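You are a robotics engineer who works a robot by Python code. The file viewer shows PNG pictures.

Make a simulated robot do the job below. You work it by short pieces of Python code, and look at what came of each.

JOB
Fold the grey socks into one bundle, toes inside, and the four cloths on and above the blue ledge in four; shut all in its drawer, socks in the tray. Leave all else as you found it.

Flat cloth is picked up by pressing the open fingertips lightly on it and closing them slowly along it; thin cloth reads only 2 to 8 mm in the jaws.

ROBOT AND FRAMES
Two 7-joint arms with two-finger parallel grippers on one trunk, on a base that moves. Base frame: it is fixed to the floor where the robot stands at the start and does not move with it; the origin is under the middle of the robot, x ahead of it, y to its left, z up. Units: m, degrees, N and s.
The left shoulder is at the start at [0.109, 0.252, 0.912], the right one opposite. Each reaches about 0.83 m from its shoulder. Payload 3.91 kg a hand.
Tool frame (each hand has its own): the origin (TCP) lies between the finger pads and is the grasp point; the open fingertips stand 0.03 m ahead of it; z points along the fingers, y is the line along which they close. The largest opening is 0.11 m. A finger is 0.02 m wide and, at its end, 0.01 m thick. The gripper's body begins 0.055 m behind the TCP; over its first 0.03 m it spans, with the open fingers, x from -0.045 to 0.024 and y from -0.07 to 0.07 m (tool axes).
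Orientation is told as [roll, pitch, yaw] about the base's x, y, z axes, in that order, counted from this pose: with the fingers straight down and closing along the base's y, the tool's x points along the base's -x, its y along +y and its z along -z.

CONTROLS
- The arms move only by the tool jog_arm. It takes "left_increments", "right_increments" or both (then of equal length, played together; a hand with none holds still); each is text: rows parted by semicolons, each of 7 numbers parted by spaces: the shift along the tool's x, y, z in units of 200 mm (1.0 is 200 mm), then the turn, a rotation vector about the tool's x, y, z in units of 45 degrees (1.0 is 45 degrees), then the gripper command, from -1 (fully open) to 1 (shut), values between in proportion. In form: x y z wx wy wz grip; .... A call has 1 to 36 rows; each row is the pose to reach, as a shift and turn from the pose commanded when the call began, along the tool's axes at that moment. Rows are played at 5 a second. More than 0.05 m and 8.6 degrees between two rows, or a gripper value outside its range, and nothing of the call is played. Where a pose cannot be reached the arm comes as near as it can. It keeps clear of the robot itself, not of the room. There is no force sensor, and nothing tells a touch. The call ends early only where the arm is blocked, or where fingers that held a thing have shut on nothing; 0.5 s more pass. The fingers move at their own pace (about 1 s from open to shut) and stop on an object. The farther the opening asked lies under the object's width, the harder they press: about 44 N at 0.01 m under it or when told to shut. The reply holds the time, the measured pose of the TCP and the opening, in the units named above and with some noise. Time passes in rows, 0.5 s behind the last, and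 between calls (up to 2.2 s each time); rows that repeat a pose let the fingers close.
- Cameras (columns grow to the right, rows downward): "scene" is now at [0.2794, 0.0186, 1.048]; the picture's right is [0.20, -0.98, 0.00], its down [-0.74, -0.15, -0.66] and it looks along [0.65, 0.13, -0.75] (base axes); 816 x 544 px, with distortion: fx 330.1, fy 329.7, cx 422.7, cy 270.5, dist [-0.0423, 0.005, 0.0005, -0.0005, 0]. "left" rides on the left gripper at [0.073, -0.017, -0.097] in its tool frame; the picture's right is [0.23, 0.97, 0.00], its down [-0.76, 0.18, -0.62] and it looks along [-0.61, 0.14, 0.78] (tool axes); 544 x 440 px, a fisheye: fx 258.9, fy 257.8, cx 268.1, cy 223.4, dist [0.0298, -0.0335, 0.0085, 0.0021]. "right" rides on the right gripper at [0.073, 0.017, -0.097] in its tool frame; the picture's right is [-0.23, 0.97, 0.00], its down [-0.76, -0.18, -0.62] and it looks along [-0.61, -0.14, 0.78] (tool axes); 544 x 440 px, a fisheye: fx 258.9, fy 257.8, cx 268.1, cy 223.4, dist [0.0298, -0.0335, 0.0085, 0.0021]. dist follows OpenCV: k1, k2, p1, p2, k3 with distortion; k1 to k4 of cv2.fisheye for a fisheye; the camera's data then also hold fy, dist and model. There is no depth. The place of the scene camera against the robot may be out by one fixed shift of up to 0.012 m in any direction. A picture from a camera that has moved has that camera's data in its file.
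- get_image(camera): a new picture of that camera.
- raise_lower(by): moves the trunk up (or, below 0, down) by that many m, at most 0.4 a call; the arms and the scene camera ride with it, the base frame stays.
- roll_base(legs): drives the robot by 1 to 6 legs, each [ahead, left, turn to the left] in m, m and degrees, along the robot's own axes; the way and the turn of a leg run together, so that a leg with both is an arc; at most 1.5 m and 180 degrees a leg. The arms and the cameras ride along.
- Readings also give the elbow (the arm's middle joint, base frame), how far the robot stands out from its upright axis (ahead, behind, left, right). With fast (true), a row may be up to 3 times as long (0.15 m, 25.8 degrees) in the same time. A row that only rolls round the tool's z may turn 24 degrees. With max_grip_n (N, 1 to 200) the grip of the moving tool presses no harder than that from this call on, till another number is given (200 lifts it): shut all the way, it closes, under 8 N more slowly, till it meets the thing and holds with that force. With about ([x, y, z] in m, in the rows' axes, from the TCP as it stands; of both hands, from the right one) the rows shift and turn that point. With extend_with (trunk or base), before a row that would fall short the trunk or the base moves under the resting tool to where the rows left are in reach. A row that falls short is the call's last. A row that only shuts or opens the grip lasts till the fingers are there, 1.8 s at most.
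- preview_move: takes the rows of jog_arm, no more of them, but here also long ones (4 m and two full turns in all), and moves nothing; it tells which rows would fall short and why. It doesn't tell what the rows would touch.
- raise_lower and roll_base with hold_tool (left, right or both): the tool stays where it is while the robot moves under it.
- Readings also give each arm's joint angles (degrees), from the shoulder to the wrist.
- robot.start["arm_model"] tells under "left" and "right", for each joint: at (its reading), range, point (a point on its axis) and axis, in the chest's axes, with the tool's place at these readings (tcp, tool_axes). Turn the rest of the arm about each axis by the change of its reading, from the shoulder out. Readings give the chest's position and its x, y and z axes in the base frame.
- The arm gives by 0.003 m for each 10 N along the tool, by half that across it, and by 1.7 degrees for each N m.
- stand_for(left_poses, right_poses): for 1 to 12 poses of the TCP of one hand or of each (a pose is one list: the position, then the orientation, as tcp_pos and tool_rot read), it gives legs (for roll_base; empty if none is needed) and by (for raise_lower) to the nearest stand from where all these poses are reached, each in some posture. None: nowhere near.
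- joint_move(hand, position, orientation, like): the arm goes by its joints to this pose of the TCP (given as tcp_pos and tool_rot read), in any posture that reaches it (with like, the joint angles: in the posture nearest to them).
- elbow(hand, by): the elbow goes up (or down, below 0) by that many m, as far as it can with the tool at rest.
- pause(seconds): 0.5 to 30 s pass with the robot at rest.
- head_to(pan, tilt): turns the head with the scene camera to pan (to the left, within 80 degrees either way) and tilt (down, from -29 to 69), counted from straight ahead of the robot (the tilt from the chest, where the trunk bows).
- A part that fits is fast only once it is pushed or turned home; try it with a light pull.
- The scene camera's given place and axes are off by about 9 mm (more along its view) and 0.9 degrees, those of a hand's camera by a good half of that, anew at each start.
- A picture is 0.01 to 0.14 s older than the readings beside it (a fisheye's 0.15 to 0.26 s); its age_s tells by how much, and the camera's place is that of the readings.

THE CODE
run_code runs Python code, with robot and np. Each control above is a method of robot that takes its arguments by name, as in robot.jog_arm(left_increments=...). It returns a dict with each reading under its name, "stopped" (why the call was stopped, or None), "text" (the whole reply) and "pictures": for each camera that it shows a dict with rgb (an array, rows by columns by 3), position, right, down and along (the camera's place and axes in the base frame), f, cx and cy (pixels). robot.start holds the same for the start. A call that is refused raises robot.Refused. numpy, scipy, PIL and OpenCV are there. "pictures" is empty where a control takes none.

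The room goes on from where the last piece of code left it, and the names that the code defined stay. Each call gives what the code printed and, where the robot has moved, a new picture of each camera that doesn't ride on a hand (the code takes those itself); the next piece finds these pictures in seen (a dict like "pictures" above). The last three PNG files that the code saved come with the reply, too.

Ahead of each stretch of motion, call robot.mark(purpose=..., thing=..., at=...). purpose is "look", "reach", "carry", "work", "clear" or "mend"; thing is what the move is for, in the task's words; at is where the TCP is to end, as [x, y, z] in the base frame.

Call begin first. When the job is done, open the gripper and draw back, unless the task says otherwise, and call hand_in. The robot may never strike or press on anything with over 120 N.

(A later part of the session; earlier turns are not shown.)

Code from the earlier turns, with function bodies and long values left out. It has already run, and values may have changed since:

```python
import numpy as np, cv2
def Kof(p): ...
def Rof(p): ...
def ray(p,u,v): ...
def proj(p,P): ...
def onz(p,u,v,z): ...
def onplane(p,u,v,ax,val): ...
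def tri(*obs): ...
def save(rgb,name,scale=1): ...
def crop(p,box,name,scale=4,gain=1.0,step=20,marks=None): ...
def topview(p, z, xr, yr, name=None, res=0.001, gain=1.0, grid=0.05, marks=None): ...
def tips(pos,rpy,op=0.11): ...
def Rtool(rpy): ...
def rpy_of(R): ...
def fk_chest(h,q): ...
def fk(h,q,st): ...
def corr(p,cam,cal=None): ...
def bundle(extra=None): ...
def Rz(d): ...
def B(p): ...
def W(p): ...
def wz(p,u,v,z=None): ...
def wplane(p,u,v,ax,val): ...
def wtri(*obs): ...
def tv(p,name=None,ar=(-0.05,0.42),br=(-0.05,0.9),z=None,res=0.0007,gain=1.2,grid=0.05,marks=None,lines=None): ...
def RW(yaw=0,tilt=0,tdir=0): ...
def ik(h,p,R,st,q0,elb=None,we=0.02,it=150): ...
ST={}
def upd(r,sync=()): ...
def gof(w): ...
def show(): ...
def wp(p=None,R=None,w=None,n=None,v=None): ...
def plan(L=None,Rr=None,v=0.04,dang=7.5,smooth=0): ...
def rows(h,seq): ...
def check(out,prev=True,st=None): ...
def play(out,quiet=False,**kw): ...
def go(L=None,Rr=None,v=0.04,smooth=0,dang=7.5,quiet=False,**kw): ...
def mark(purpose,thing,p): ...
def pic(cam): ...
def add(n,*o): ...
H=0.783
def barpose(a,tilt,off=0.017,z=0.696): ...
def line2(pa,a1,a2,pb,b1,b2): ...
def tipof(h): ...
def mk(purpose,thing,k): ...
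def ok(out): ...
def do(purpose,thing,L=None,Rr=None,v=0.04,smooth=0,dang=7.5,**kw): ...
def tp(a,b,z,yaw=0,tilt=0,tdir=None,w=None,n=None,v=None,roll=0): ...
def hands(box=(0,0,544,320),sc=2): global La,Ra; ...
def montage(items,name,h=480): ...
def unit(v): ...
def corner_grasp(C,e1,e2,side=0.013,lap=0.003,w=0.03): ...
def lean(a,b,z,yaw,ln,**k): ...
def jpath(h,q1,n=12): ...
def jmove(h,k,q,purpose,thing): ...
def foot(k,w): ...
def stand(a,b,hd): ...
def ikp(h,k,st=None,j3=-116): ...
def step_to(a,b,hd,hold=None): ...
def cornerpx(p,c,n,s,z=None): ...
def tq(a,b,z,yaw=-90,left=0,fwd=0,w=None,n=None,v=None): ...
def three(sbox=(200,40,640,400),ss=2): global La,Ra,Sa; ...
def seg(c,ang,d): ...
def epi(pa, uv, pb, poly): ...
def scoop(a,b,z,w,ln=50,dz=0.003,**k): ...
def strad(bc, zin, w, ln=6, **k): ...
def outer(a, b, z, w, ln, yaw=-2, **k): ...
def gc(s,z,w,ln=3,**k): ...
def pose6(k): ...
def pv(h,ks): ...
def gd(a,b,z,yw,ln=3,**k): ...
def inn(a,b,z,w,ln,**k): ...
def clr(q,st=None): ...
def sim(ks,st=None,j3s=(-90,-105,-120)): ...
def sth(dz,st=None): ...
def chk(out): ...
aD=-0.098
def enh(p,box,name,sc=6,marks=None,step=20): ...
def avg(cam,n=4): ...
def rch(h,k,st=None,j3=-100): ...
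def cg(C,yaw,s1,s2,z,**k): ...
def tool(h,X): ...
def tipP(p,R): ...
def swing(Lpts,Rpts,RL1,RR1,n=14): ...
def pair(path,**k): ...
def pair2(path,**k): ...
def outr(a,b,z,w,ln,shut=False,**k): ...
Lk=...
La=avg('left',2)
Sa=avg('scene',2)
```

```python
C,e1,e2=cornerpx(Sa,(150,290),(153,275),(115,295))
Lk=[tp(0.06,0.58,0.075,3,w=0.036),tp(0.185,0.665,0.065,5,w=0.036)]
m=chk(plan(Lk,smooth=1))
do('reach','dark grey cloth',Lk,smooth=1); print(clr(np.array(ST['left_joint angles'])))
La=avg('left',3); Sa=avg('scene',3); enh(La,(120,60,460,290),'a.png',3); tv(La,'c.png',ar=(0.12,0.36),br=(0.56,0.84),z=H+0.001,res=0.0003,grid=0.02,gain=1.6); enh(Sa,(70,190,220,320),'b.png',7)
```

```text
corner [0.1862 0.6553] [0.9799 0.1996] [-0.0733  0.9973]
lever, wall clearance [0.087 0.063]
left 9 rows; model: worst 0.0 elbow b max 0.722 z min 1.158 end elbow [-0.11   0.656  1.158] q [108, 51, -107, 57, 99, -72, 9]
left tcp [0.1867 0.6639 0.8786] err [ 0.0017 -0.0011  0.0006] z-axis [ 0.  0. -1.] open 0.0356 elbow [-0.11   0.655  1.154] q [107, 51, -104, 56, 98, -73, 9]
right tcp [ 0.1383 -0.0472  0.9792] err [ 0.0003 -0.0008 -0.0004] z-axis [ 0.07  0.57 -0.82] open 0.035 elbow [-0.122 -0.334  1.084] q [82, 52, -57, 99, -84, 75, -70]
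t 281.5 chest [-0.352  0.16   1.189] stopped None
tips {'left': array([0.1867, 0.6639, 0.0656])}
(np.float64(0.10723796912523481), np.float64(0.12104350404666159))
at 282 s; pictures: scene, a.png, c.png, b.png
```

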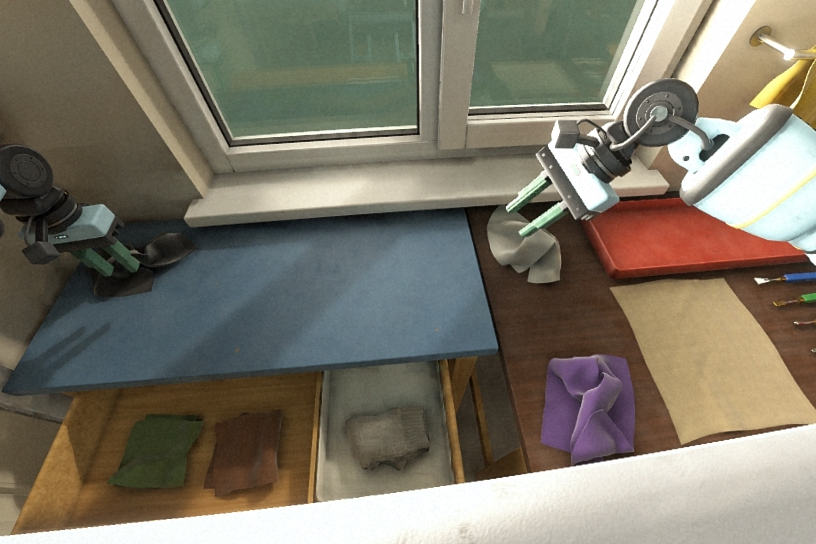

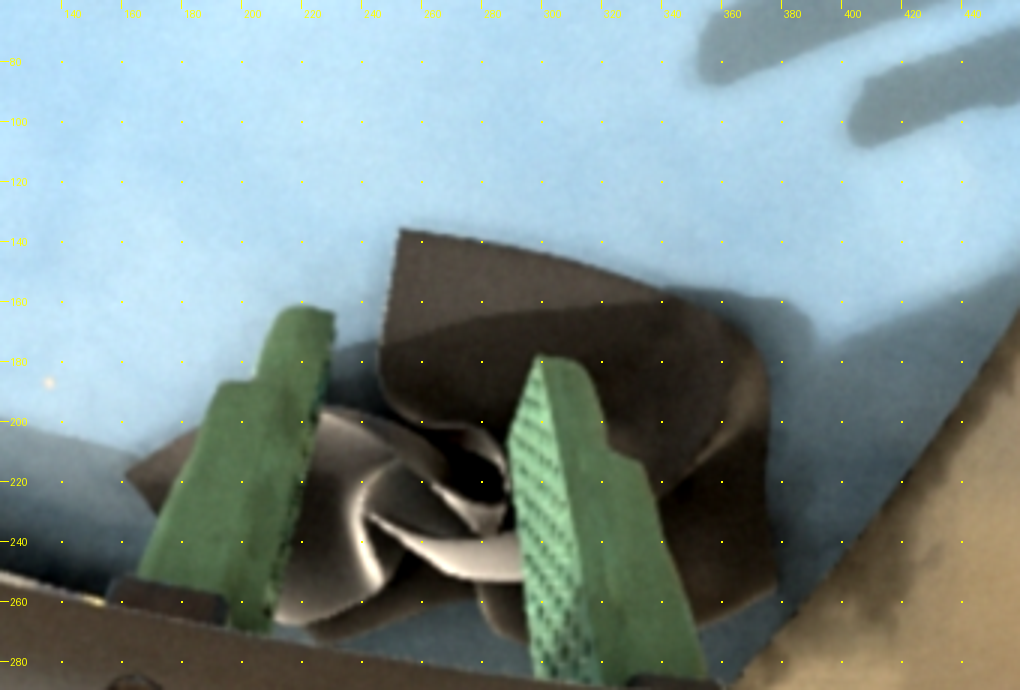

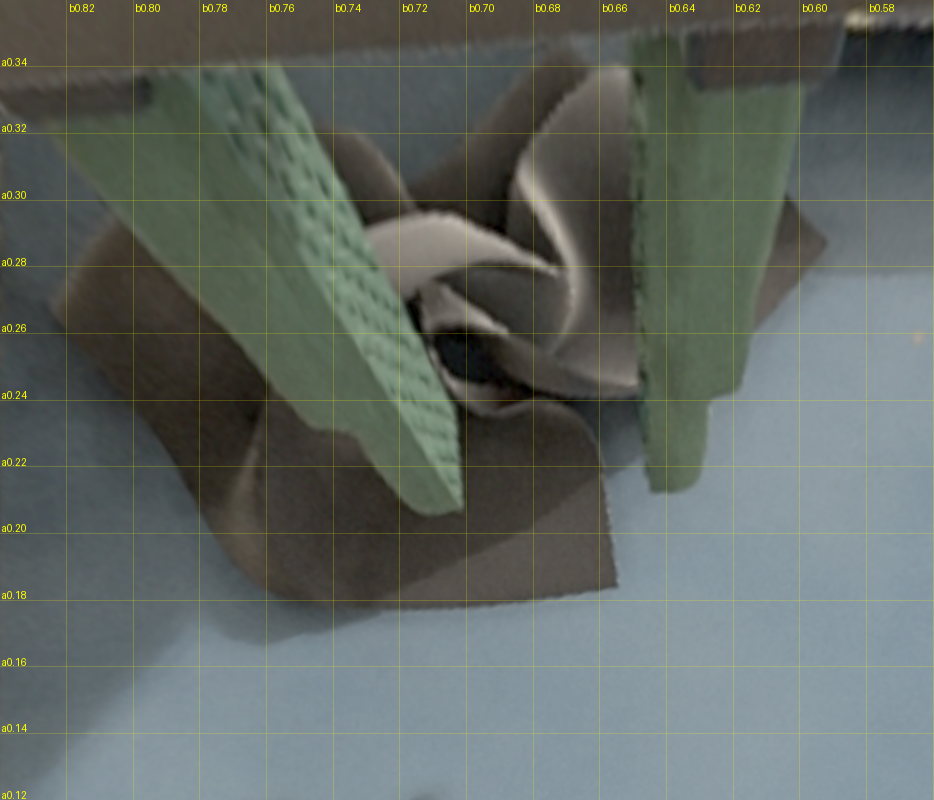

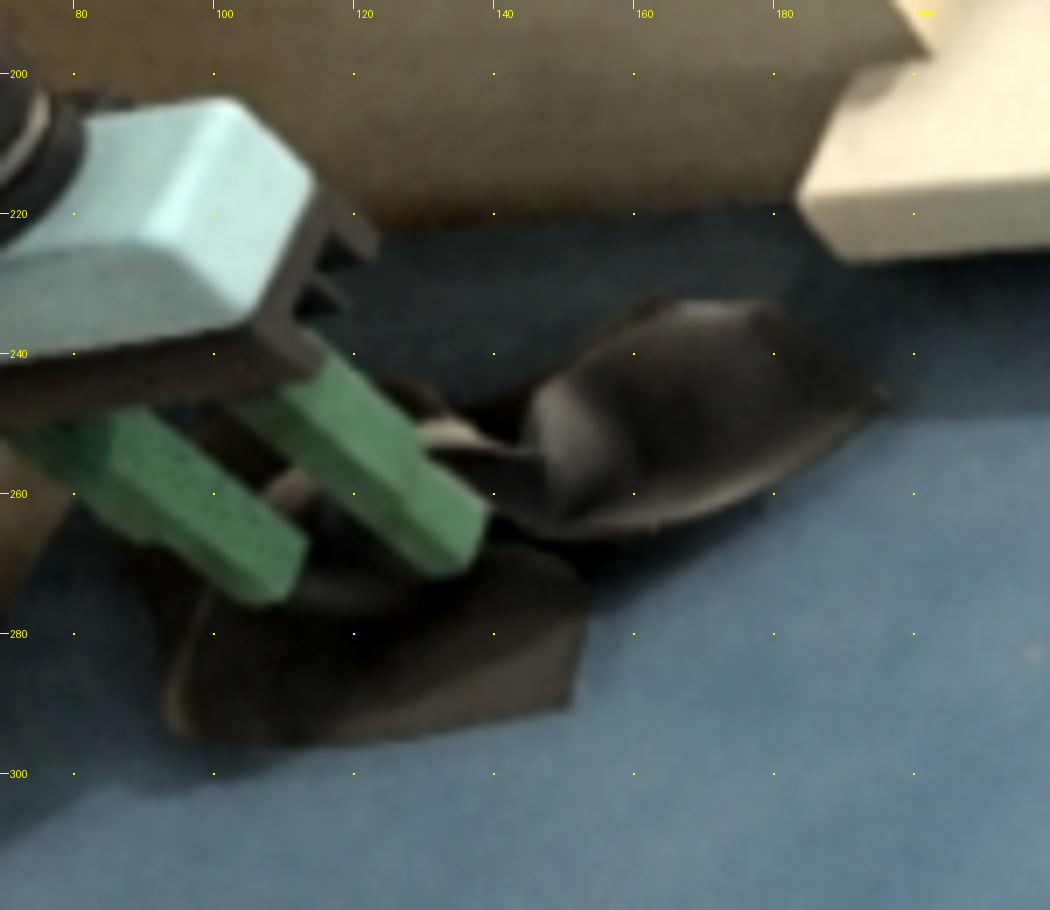

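```python
C,e1,e2=cornerpx(La,(253,136),(247,170),(295,142),H-0.001); Cd=C; yd=7
Lk=[cg(Cd,yd,0.0135,0.0215,0.028,w=0.035),cg(Cd,yd,0.0135,0.0215,0.008,v=0.02),cg(Cd,yd,0.0135,0.0215,-0.004,v=0.007)]
do('reach','dark grey cloth',Lk)
La=avg('left',2); enh(La,(180,110,400,260),'a.png',5)
```

```text
corner [0.1848 0.655 ] [0.9918 0.1279] [-0.1703  0.9854]
left 5 rows; model: worst 0.0 elbow b max 0.647 z min 1.111 end elbow [-0.086  0.621  1.111] q [98, 43, -103, 39, 101, -68, 1]
left tcp [0.1976 0.6779 0.8113] err [ 0.002  -0.      0.0023] z-axis [ 0.  0. -1.] open 0.0327 elbow [-0.084  0.619  1.111] q [98, 42, -104, 39, 102, -68, 1]
right tcp [ 0.1376 -0.0477  0.9792] err [-0.0004 -0.0012 -0.0004] z-axis [ 0.07  0.57 -0.82] open 0.035 elbow [-0.122 -0.335  1.084] q [82, 52, -57, 99, -83, 75, -69]
t 283.1 chest [-0.353  0.16   1.188] stopped None
tips {'left': array([ 0.1976,  0.678 , -0.0017])}
at 283 s; pictures: scene, a.png
```

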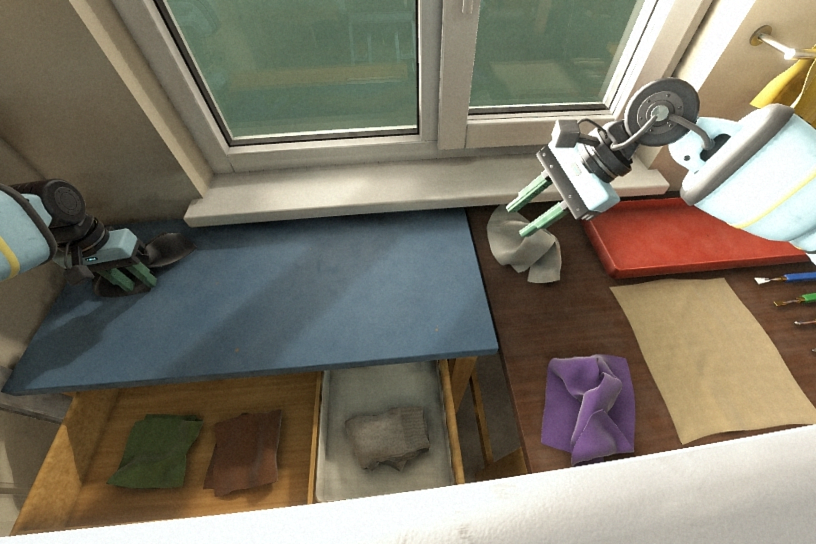

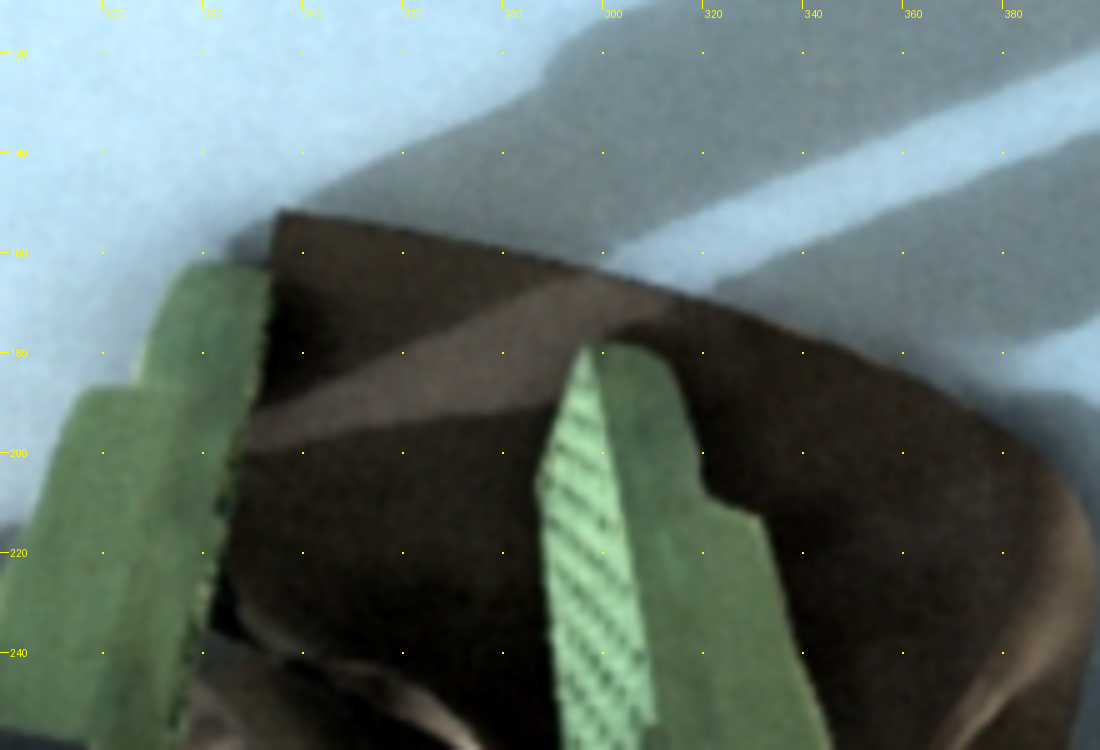

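```python
do('reach','dark grey cloth',[cg(Cd,yd,0.0135,0.022,-0.0045,w=0.024,n=1),cg(Cd,yd,0.0135,0.0225,-0.0045,w=0.014,n=1),cg(Cd,yd,0.0135,0.023,-0.004,w=0.0,n=1)])
La=avg('left',2); enh(La,(180,110,400,260),'a.png',5)
```

```text
left 3 rows; model: worst 0.0 elbow b max 0.62 z min 1.11 end elbow [-0.086  0.62   1.11 ] q [98, 43, -104, 38, 102, -68, 1]
left tcp [0.197  0.6785 0.8113] err [ 0.0016 -0.0009  0.0023] z-axis [ 0.01  0.   -1.  ] open 0.0 elbow [-0.086  0.621  1.112] q [98, 43, -104, 40, 102, -67, 1]
right tcp [ 0.1377 -0.0476  0.9794] err [-0.0004 -0.0011 -0.0002] z-axis [ 0.07  0.57 -0.82] open 0.035 elbow [-0.122 -0.335  1.084] q [82, 52, -57, 99, -83, 75, -69]
t 284.7 chest [-0.353  0.16   1.188] stopped None
tips {'left': array([ 0.1973,  0.6785, -0.0018])}
at 285 s; pictures: scene, a.png
```

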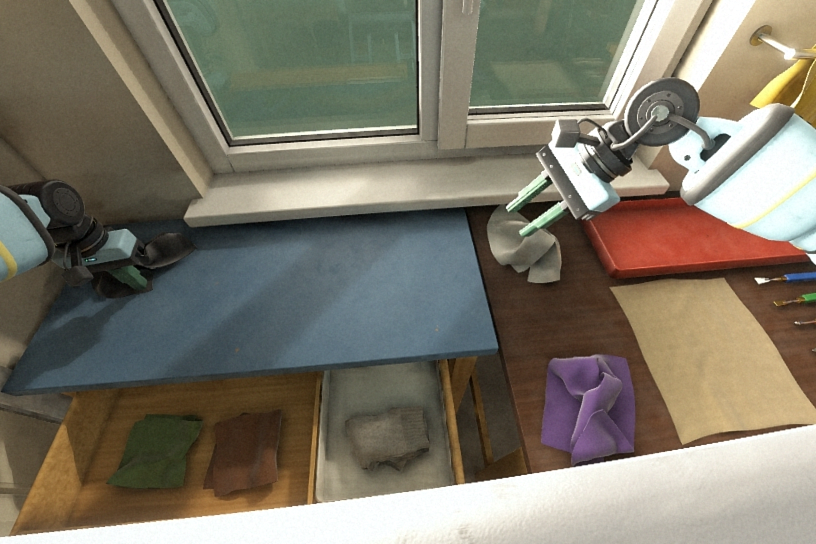

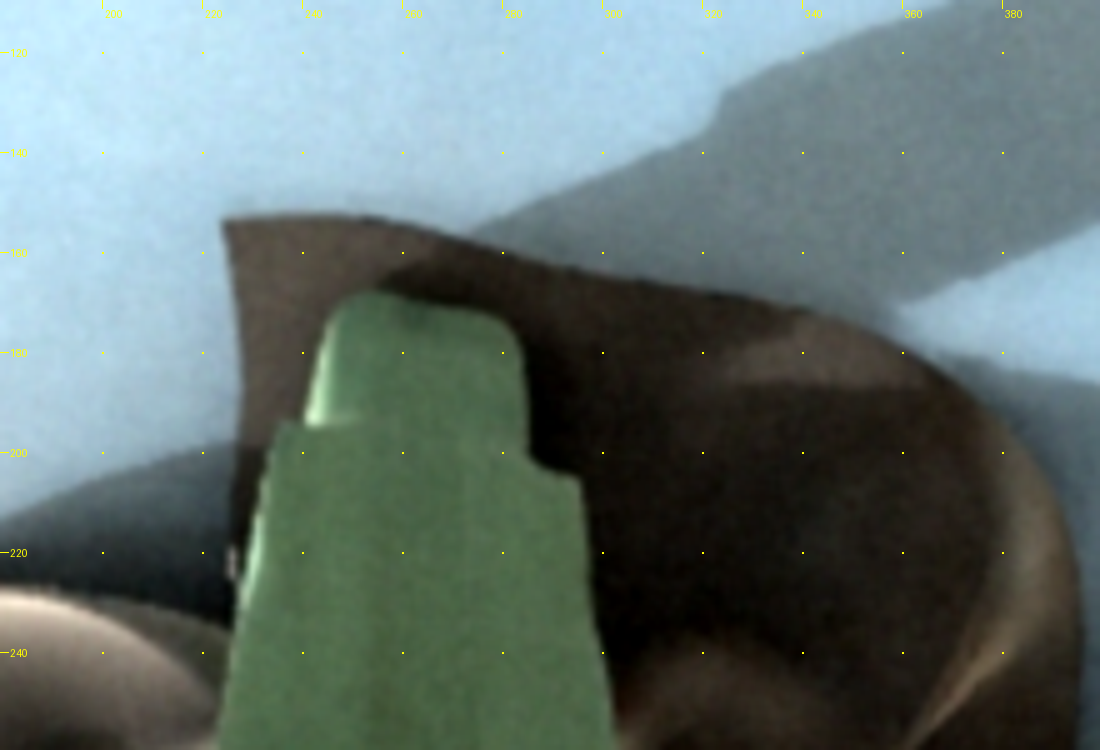

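```python
Cn=wz(La,224,153,H-0.001); E=wz(La,228,185,H-0.001); print(Cn,E)
Lk=[cg(Cd,yd,0.0135,0.023,0.007,n=1),cg(Cd,yd,0.0135,0.022,0.012,w=0.044,n=2)]
do('mend','dark grey cloth',Lk)
La=avg('left',2); enh(La,(180,110,400,260),'a.png',5)
```

```text
[0.1861 0.6538 0.782 ] [0.2042 0.661  0.782 ]
left 3 rows; model: worst 0.0 elbow b max 0.627 z min 1.117 end elbow [-0.09   0.627  1.121] q [100, 44, -104, 42, 101, -69, 3]
left tcp [0.1972 0.6779 0.8259] err [ 0.0016 -0.0006  0.0009] z-axis [-0.  0. -1.] open 0.0442 elbow [-0.089  0.627  1.12 ] q [100, 44, -104, 42, 101, -69, 3]
right tcp [ 0.1381 -0.0474  0.9794] err [ 0.0001 -0.0009 -0.0002] z-axis [ 0.07  0.57 -0.82] open 0.035 elbow [-0.122 -0.335  1.084] q [82, 52, -57, 99, -83, 75, -69]
t 285.9 chest [-0.352  0.16   1.188] stopped None
tips {'left': array([0.1972, 0.6779, 0.0129])}
at 286 s; pictures: scene, a.png
```

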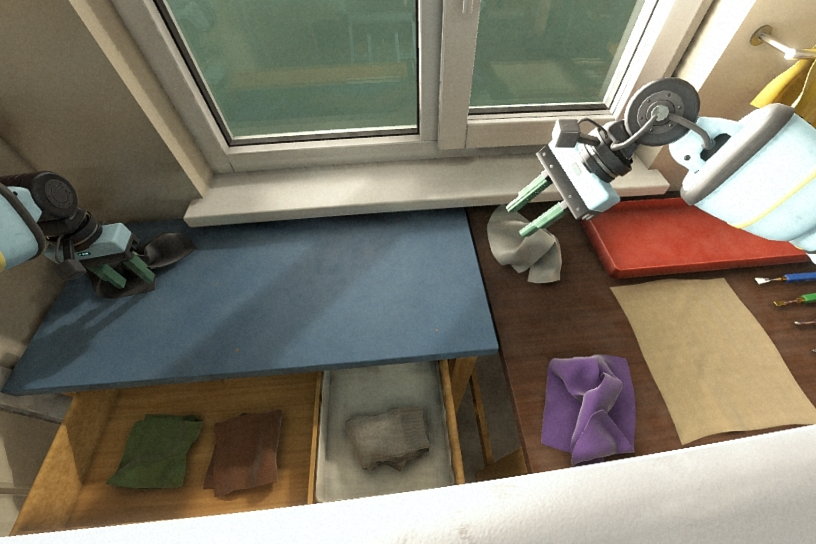

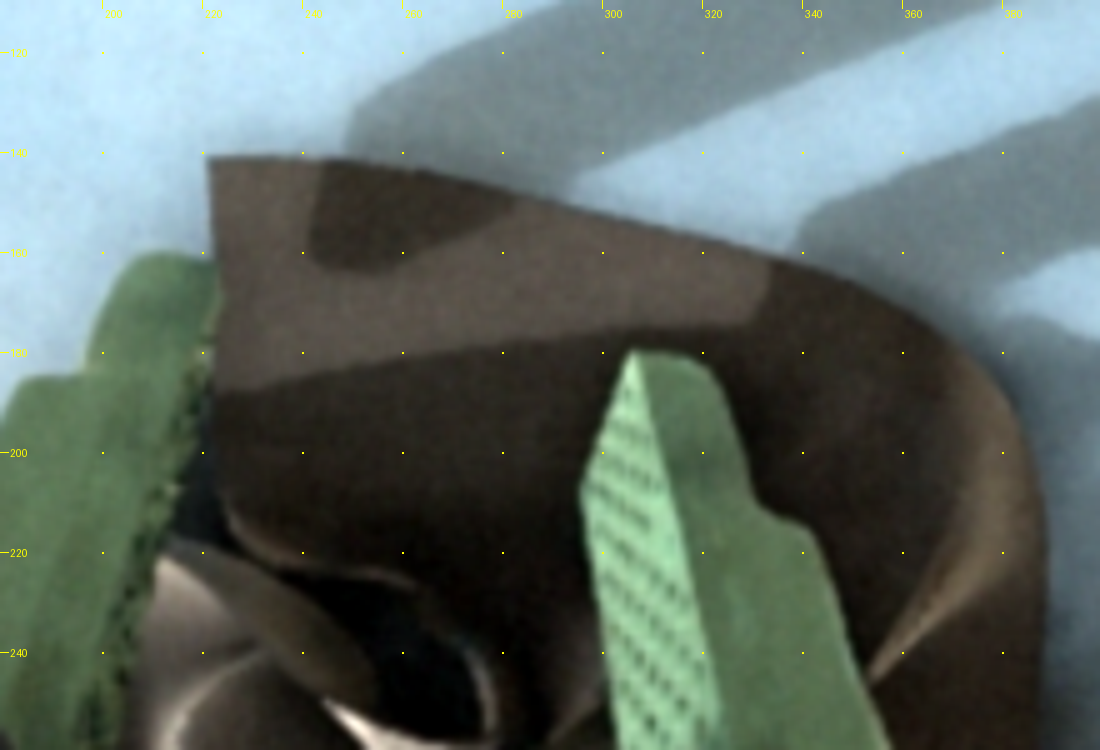

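```python
def foot(C,yaw,s1,s2,w):
    e1=np.array([np.cos(np.radians(yaw)),np.sin(np.radians(yaw))]); e2=np.array([-e1[1],e1[0]]); c=np.array(C[:2])+s1*e1+s2*e2; out=[]
    for sg in (-1,1):
        out.append([c+e1*x+e2*sg*y for x,y in ((-.01,w/2),(.01,w/2),(.01,w/2+.009),(-.01,w/2+.009),(-.01,w/2))])
    return out
C,e1,e2=cornerpx(La,(221,141),(224,172),(285,148),H-0.001); Cd=C; yd=13
tv(La,'c.png',ar=(0.16,0.26),br=(0.63,0.75),z=H-0.001,res=0.00012,grid=0.01,gain=1.7,lines=foot(Cd,yd,0.0135,0.027,0.044))
Sa=avg('scene',3); enh(Sa,(90,255,170,310),'b.png',12)
```

```text
corner [0.1859 0.6493] [0.9375 0.348 ] [-0.2193  0.9757]
at 286 s; pictures: c.png, b.png
```

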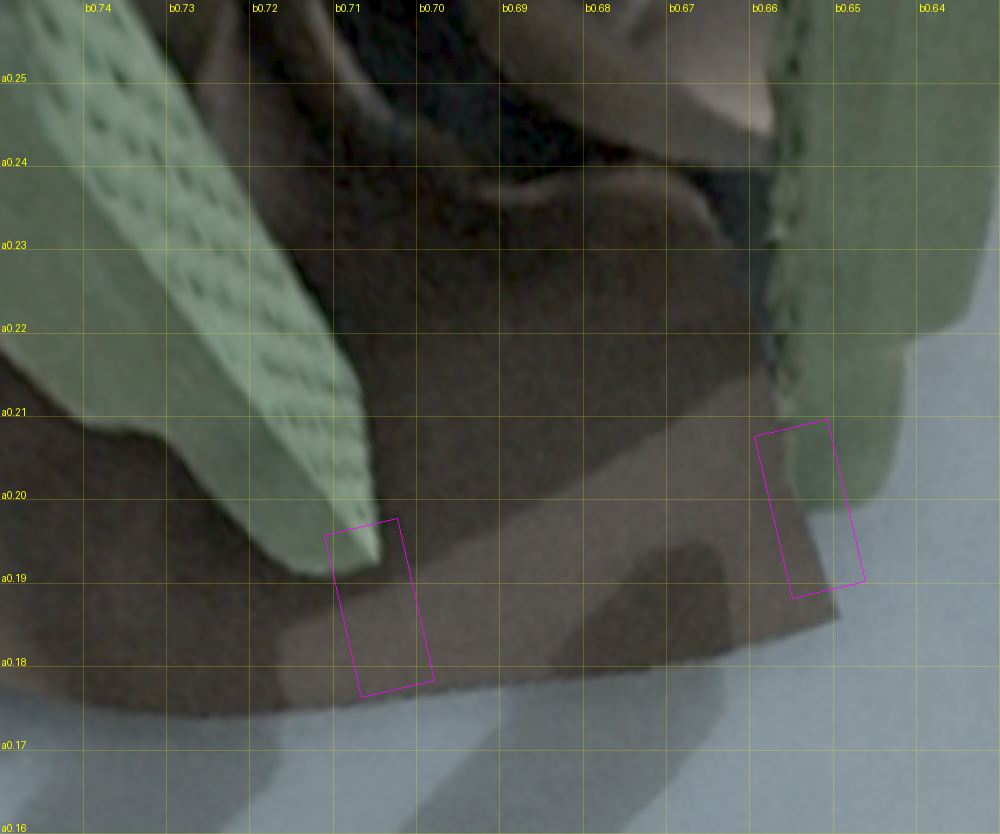

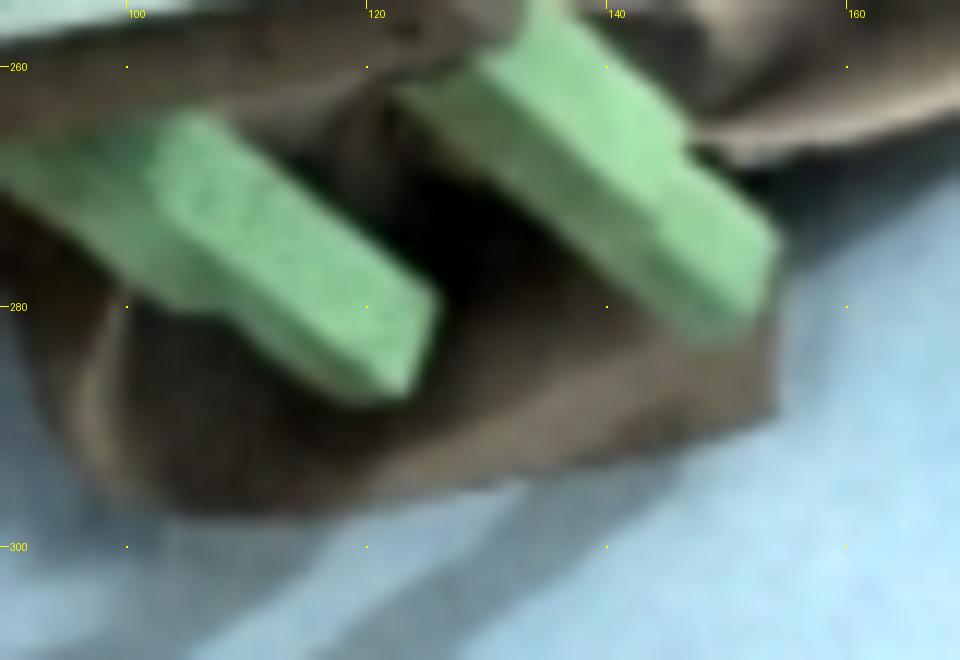

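```python
yd=11
do('mend','dark grey cloth',[cg(Cd,yd,0.014,0.028,0.004,n=1),cg(Cd,yd,0.014,0.028,-0.004,n=1),cg(Cd,yd,0.014,0.028,-0.0045,w=0.036,n=1),cg(Cd,yd,0.014,0.028,-0.0045,w=0.028,n=1),cg(Cd,yd,0.014,0.028,-0.0045,w=0.016,n=1),cg(Cd,yd,0.014,0.028,-0.004,w=0.0,n=1)])
La=avg('left',2); enh(La,(180,110,400,260),'a.png',5)
```

```text
left 6 rows; model: worst 0.0 elbow b max 0.626 z min 1.111 end elbow [-0.088  0.623  1.111] q [98, 43, -104, 40, 102, -68, 5]
left tcp [0.1965 0.6785 0.8116] err [ 0.0022 -0.001   0.0026] z-axis [ 0.01 -0.   -1.  ] open 0.003 elbow [-0.088  0.624  1.111] q [98, 43, -103, 40, 101, -68, 6]
right tcp [ 0.1378 -0.0476  0.9794] err [-0.0003 -0.0011 -0.0002] z-axis [ 0.07  0.57 -0.82] open 0.035 elbow [-0.122 -0.335  1.084] q [82, 52, -57, 99, -83, 75, -69]
t 302.2 chest [-0.353  0.16   1.188] stopped None
tips {'left': array([ 0.1968,  0.6785, -0.0015])}
at 302 s; pictures: scene, a.png
```

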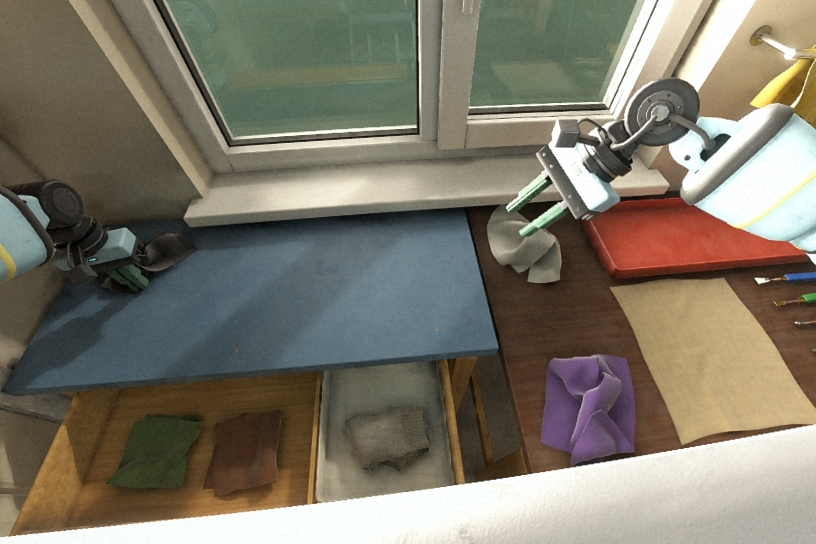

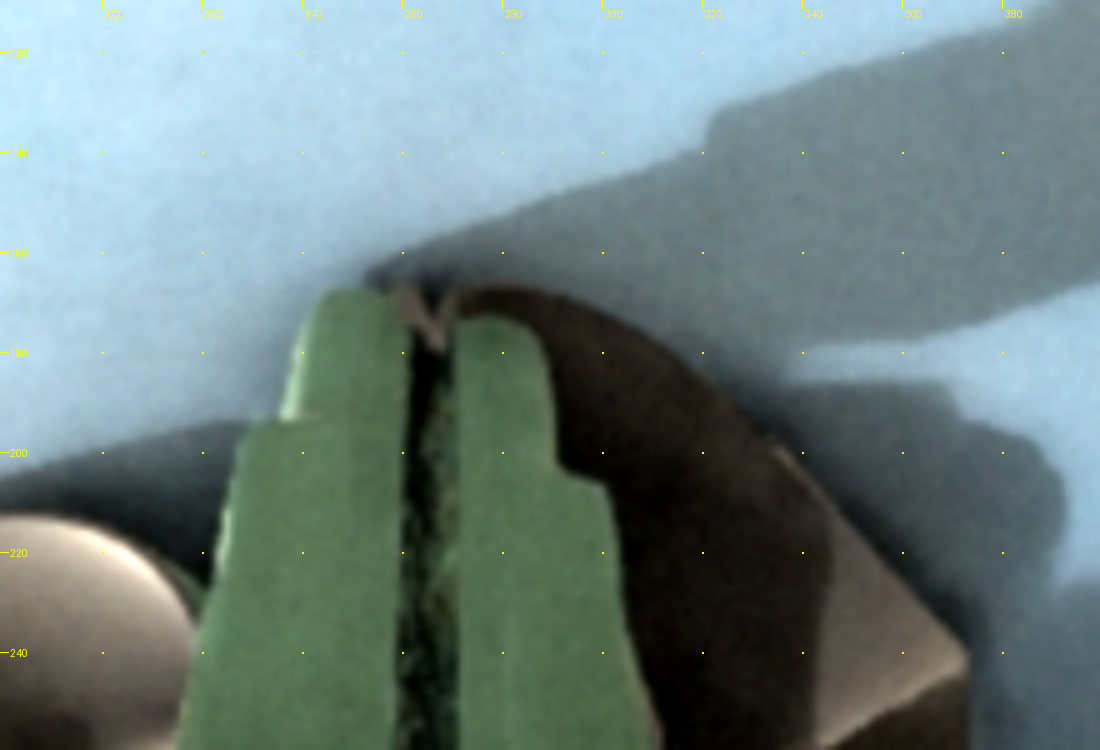

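```python
Lk=[tp(0.18,0.645,0.09,8),tp(0.14,0.50,0.25,4),tp(0.10,0.27,0.335,0)]
Rk=[tq(0.14,-0.01,0.175,-75,42,4),tq(0.14,0.05,0.175,-84,55,2),tq(0.14,0.115,0.17,-90,66,0,w=0.028)]
o=plan(Lk,Rk,smooth=2,v=0.042); chk(o)
do('carry','dark grey cloth',Lk,Rk,smooth=2,v=0.042)
```

```text
lever, wall clearance [0.103 0.112]
left 15 rows; model: worst 0.0 elbow b max 0.673 z min 1.133 end elbow [-0.051  0.536  1.299] q [135, 26, -94, 92, 110, -95, 66]
right 15 rows; model: worst 0.0 elbow b max -0.271 z min 1.01 end elbow [-0.105 -0.271  1.01 ] q [71, 37, -53, 91, -68, 57, -61]
left tcp [0.0995 0.2693 1.1484] err [-0.0005 -0.0007  0.0004] z-axis [ 0.  0. -1.] open 0.0026 elbow [-0.053  0.536  1.308] q [137, 26, -96, 93, 112, -94, 65]
right tcp [0.1399 0.0865 0.9645] err [-0.0001 -0.0011 -0.0007] z-axis [-0.    0.91 -0.41] open 0.029 elbow [-0.105 -0.271  1.01 ] q [71, 37, -52, 91, -68, 58, -61]
t 306.1 chest [-0.352  0.16   1.188] stopped None
tips {'left': array([0.0996, 0.2693, 0.3354]), 'right': array([0.1398, 0.1139, 0.162 ])}
at 306 s; pictures: scene
```

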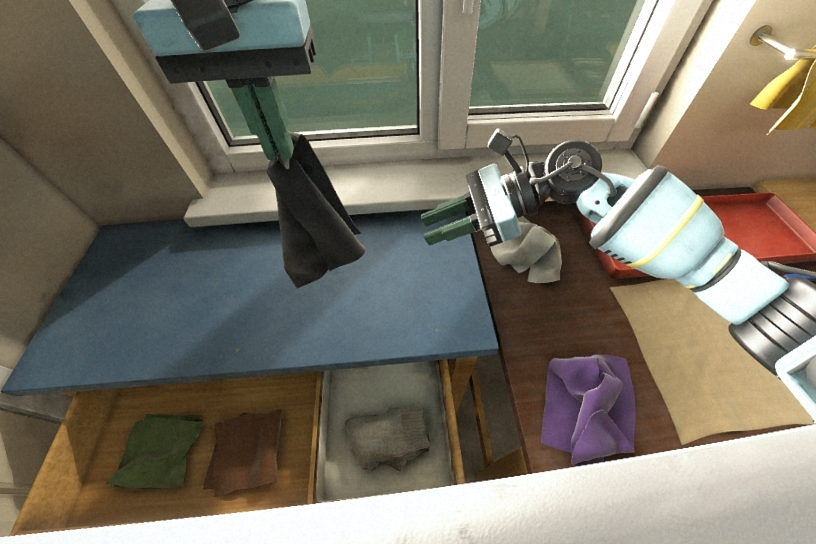

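```python
La=avg('left',2); Ra=avg('right',2); Sa=avg('scene',2)
def enh2(p,box,name,sc,g=1.6):
    q=dict(p); q['rgb']=cv2.GaussianBlur(p['rgb'],(0,0),0.6); return crop(q,box,name,sc,g,step=20)
enh2(La,(185,50,345,200),'a.png',6); enh2(Ra,(120,0,380,220),'b.png',4); enh2(Sa,(235,120,440,340),'c.png',5)
```

```text
at 308 s; pictures: a.png, b.png, c.png
```

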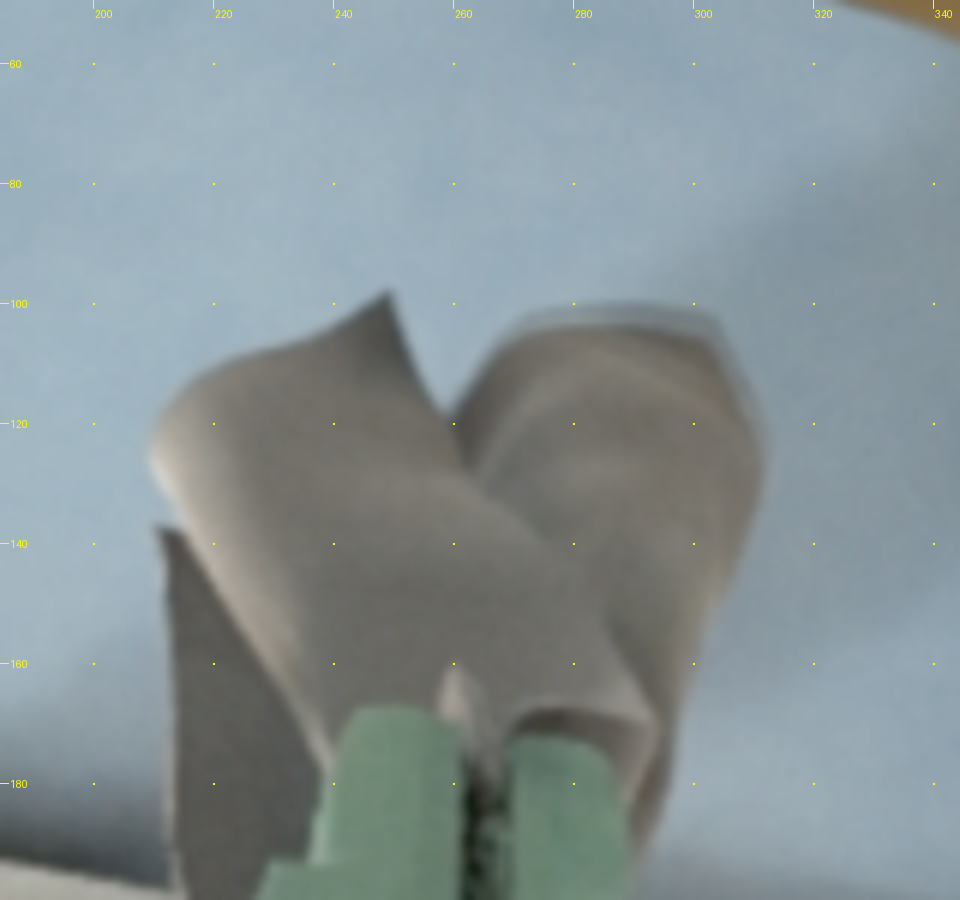

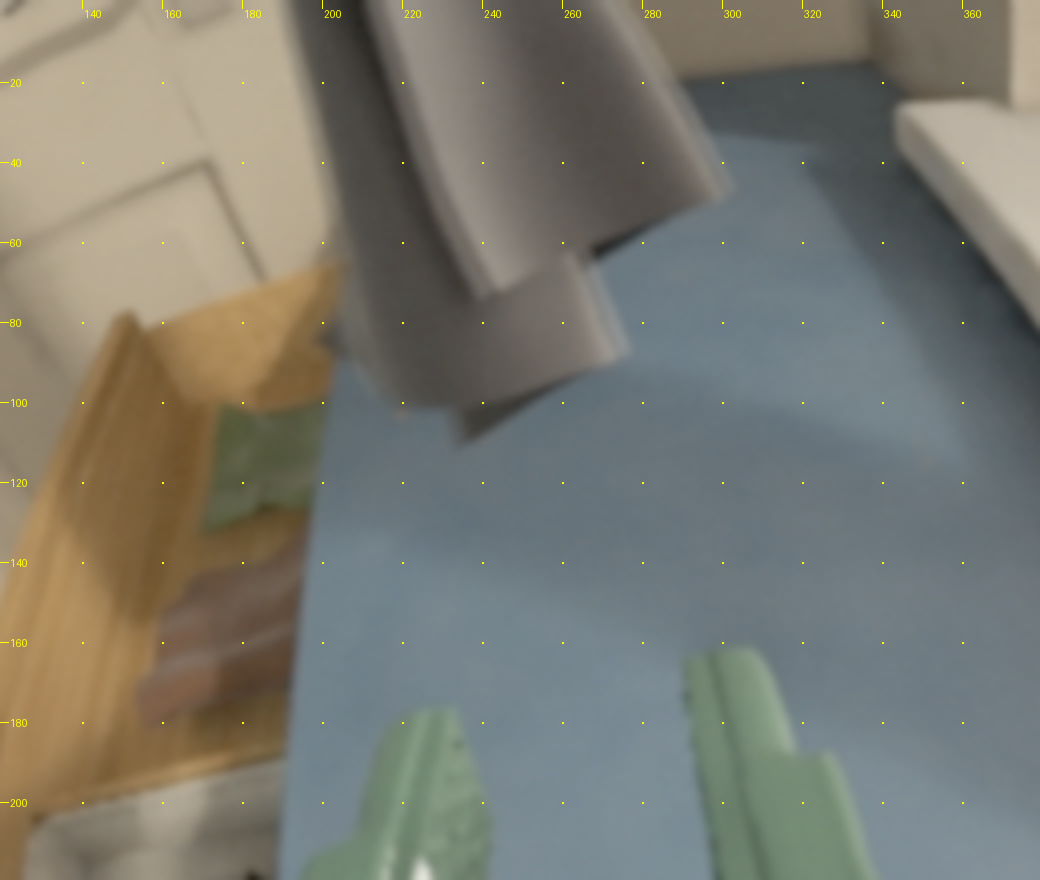

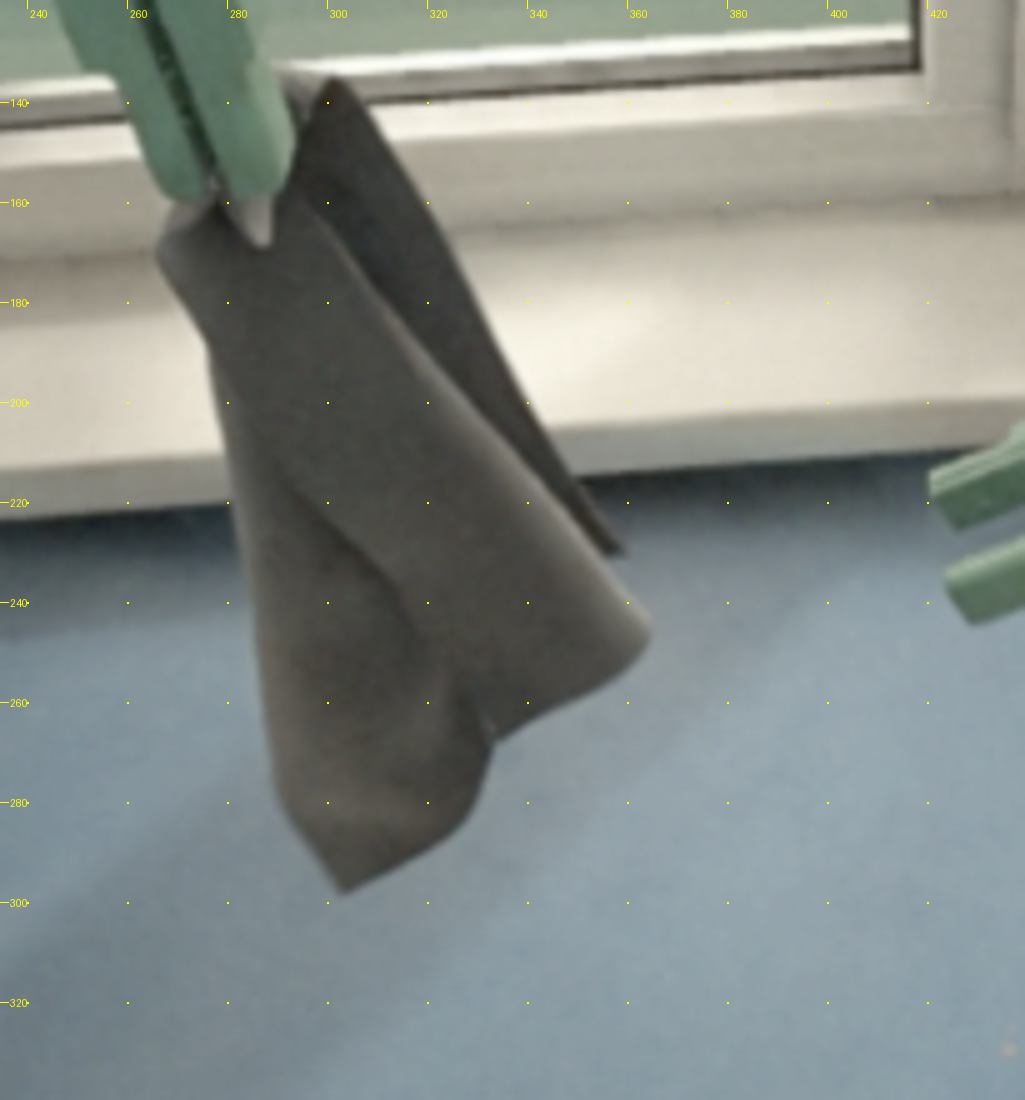

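```python
La=pic('left'); Ra=pic('right'); Sa=pic('scene')
enh2(La,(185,50,345,200),'a.png',6); enh2(Ra,(160,0,340,140),'b.png',6); enh2(Sa,(255,120,400,310),'c.png',6)
```

```text
at 309 s; pictures: a.png, b.png, c.png
```

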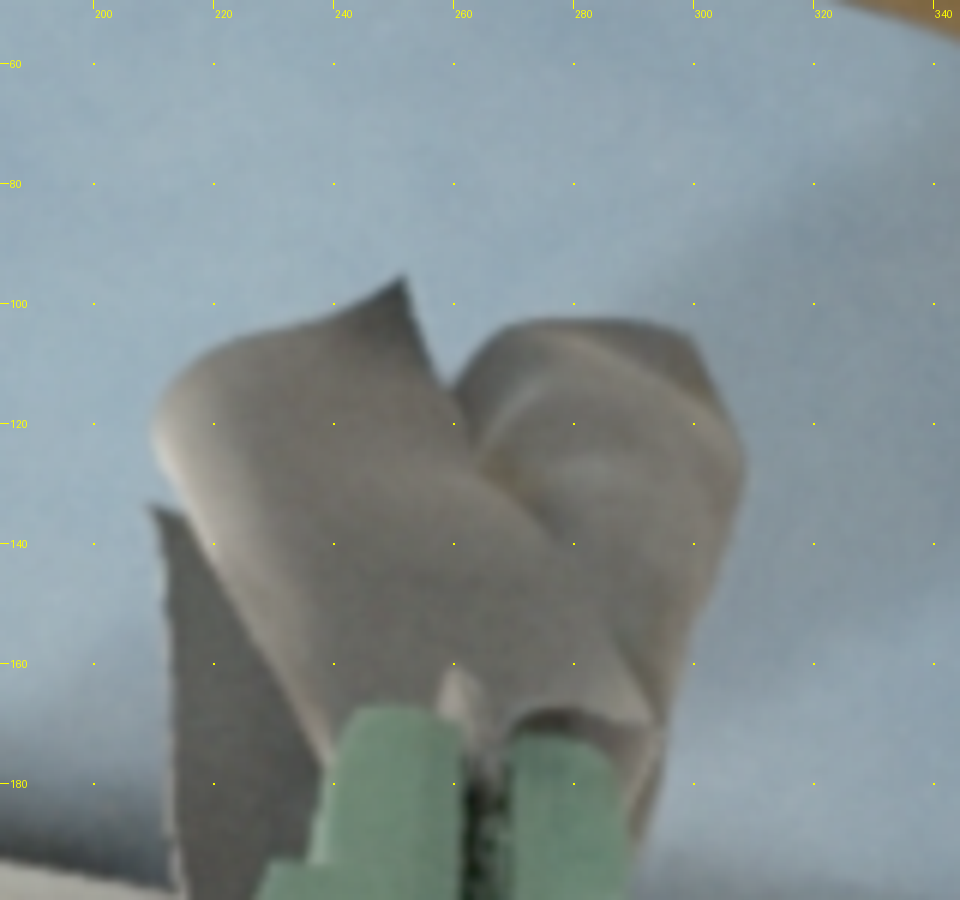

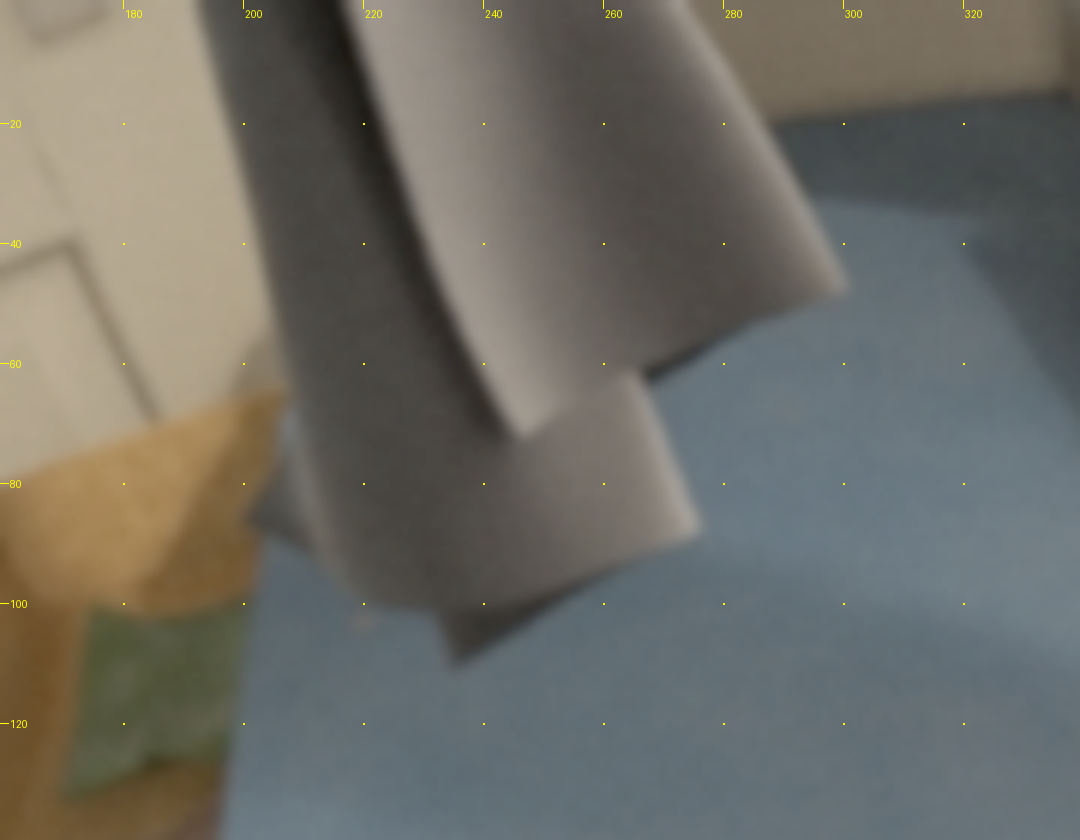

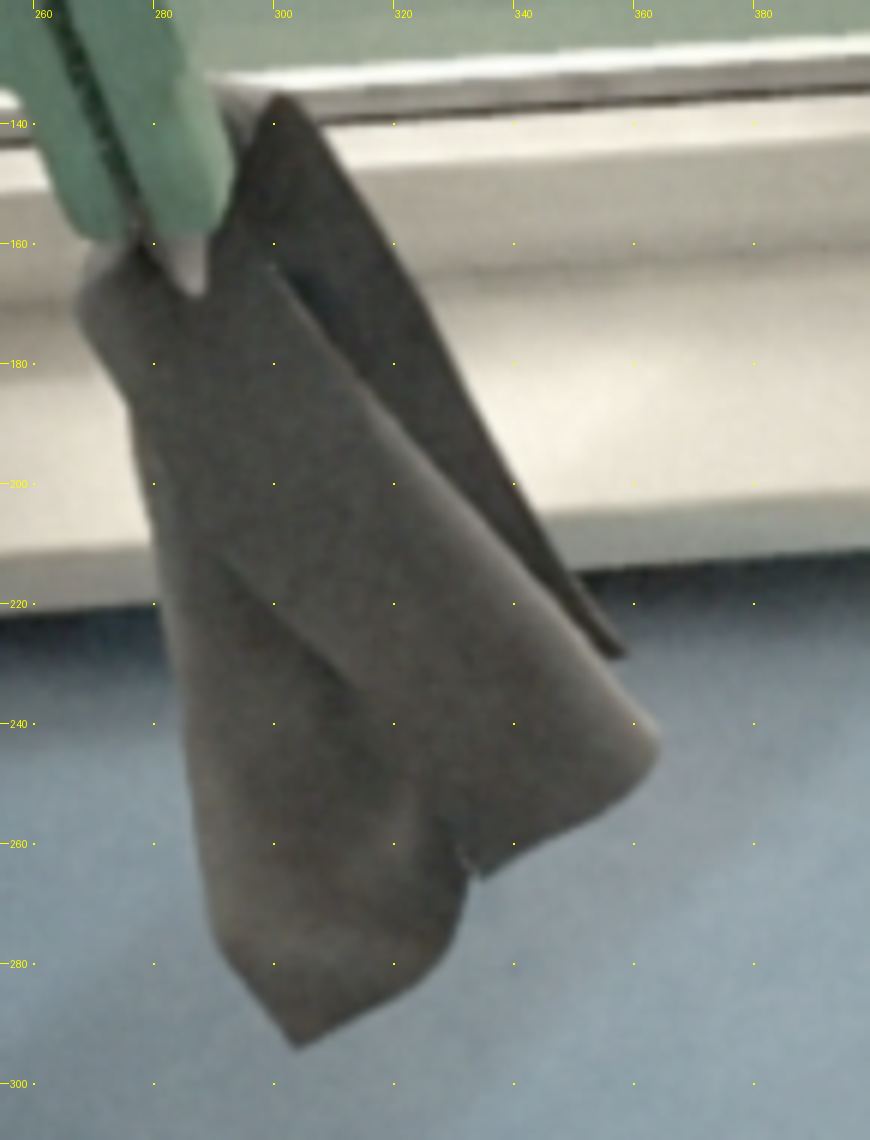

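```python
tl=tipof('left')
def T(nm,*obs):
    X,e=wtri(*obs); X=X-[0,0,H]; print(nm,X,e,'dist',np.linalg.norm(X-tl).round(3)); return X
F=T('F',(La,209,133),(Ra,246,72.5),(Sa,359.5,228.5))
T('N',(La,252,95),(Sa,334.5,266)); T('diag',(Ra,235.5,111),(Sa,304,294)); T('N?',(Ra,201,86),(Sa,334.5,266))
T('Npleat',(La,211,122),(Ra,235,100),(Sa,364,243))
for uv in ((260,66),(280,56),(301,47)):
    print(uv,[ (wplane(Ra,*uv,2,H+z)-[0,0,H]).round(3).tolist() for z in (F[2],F[2]-0.006,F[2]-0.012)])
for uv in ((232,45),(222,15)): X,e=epi(Ra,uv,Sa,[(359,228),(340,200),(320,162)]); print('F edge',X-[0,0,H],e)
for uv in ((220,100),(250,98),(276,88)):
    print('N lower',uv,[ (wplane(Ra,*uv,2,H+z)-[0,0,H]).round(3).tolist() for z in (0.14,0.13,0.12)])
```

```text
F [0.1348 0.2128 0.1825] [0.0013 0.0023 0.0023] dist 0.167
N [0.0877 0.2514 0.1554] [0.0008 0.0008] dist 0.181
diag [0.0961 0.3184 0.0752] [0.0003 0.0003] dist 0.265
N? [0.0863 0.2509 0.1611] [0.0024 0.0024] dist 0.176
Npleat [0.1236 0.2094 0.1631] [0.0039 0.002  0.0031] dist 0.184
(260, 66) [[0.147, 0.222, 0.182], [0.147, 0.234, 0.176], [0.146, 0.245, 0.17]]
(280, 56) [[0.165, 0.233, 0.182], [0.165, 0.245, 0.176], [0.166, 0.257, 0.17]]
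(301, 47) [[0.184, 0.244, 0.182], [0.186, 0.257, 0.176], [0.187, 0.27, 0.17]]
F edge [0.132  0.2179 0.2076] 0.0005
F edge [0.1314 0.2244 0.2312] 0.0004
N lower (220, 100) [[0.099, 0.253, 0.14], [0.095, 0.269, 0.13], [0.091, 0.285, 0.12]]
N lower (250, 98) [[0.129, 0.243, 0.14], [0.128, 0.258, 0.13], [0.126, 0.273, 0.12]]
N lower (276, 88) [[0.155, 0.251, 0.14], [0.155, 0.266, 0.13], [0.155, 0.282, 0.12]]
at 309 s; pictures: none, as the robot has not moved
```

```python
def fl(F,hd,u,n,dz,ln,**k):
    e=np.array([np.cos(np.radians(hd)),np.sin(np.radians(hd))]); nn=np.array([e[1],-e[0]]); c=np.array(F[:2])+u*e+n*nn
    R=RW(hd-180,ln,hd); return dict(p=B([c[0],c[1],H+F[2]+dz])-0.03*R[:,2],R=R,w=k.get('w'),n=k.get('rows'),v=k.get('v'))
hd=50
Rk=[fl(F,hd,-0.03,0.026,-0.018,72,w=0.026),fl(F,hd,0.024,0.023,-0.024,74,v=0.025),fl(F,hd,0.024,-0.005,-0.024,74,v=0.012)]
do('reach','dark grey cloth',None,Rk)
```

```text
right 12 rows; model: worst 0.0 elbow b max -0.172 z min 0.909 end elbow [-0.153 -0.172  0.909] q [52, 18, -50, 110, -158, 39, 14]
left tcp [0.0994 0.2693 1.1484] err [-0.0006 -0.0007  0.0004] z-axis [ 0.  0. -1.] open 0.0026 elbow [-0.055  0.535  1.308] q [136, 26, -96, 93, 112, -94, 65]
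right tcp [0.1272 0.2114 0.9498] err [-0.0006 -0.0009  0.    ] z-axis [ 0.62  0.74 -0.28] open 0.0257 elbow [-0.16  -0.167  0.905] q [50, 17, -48, 110, -157, 40, 11]
t 312.2 chest [-0.353  0.16   1.19 ] stopped None
tips {'right': array([0.1457, 0.2335, 0.1508])}
at 312 s; pictures: scene
```

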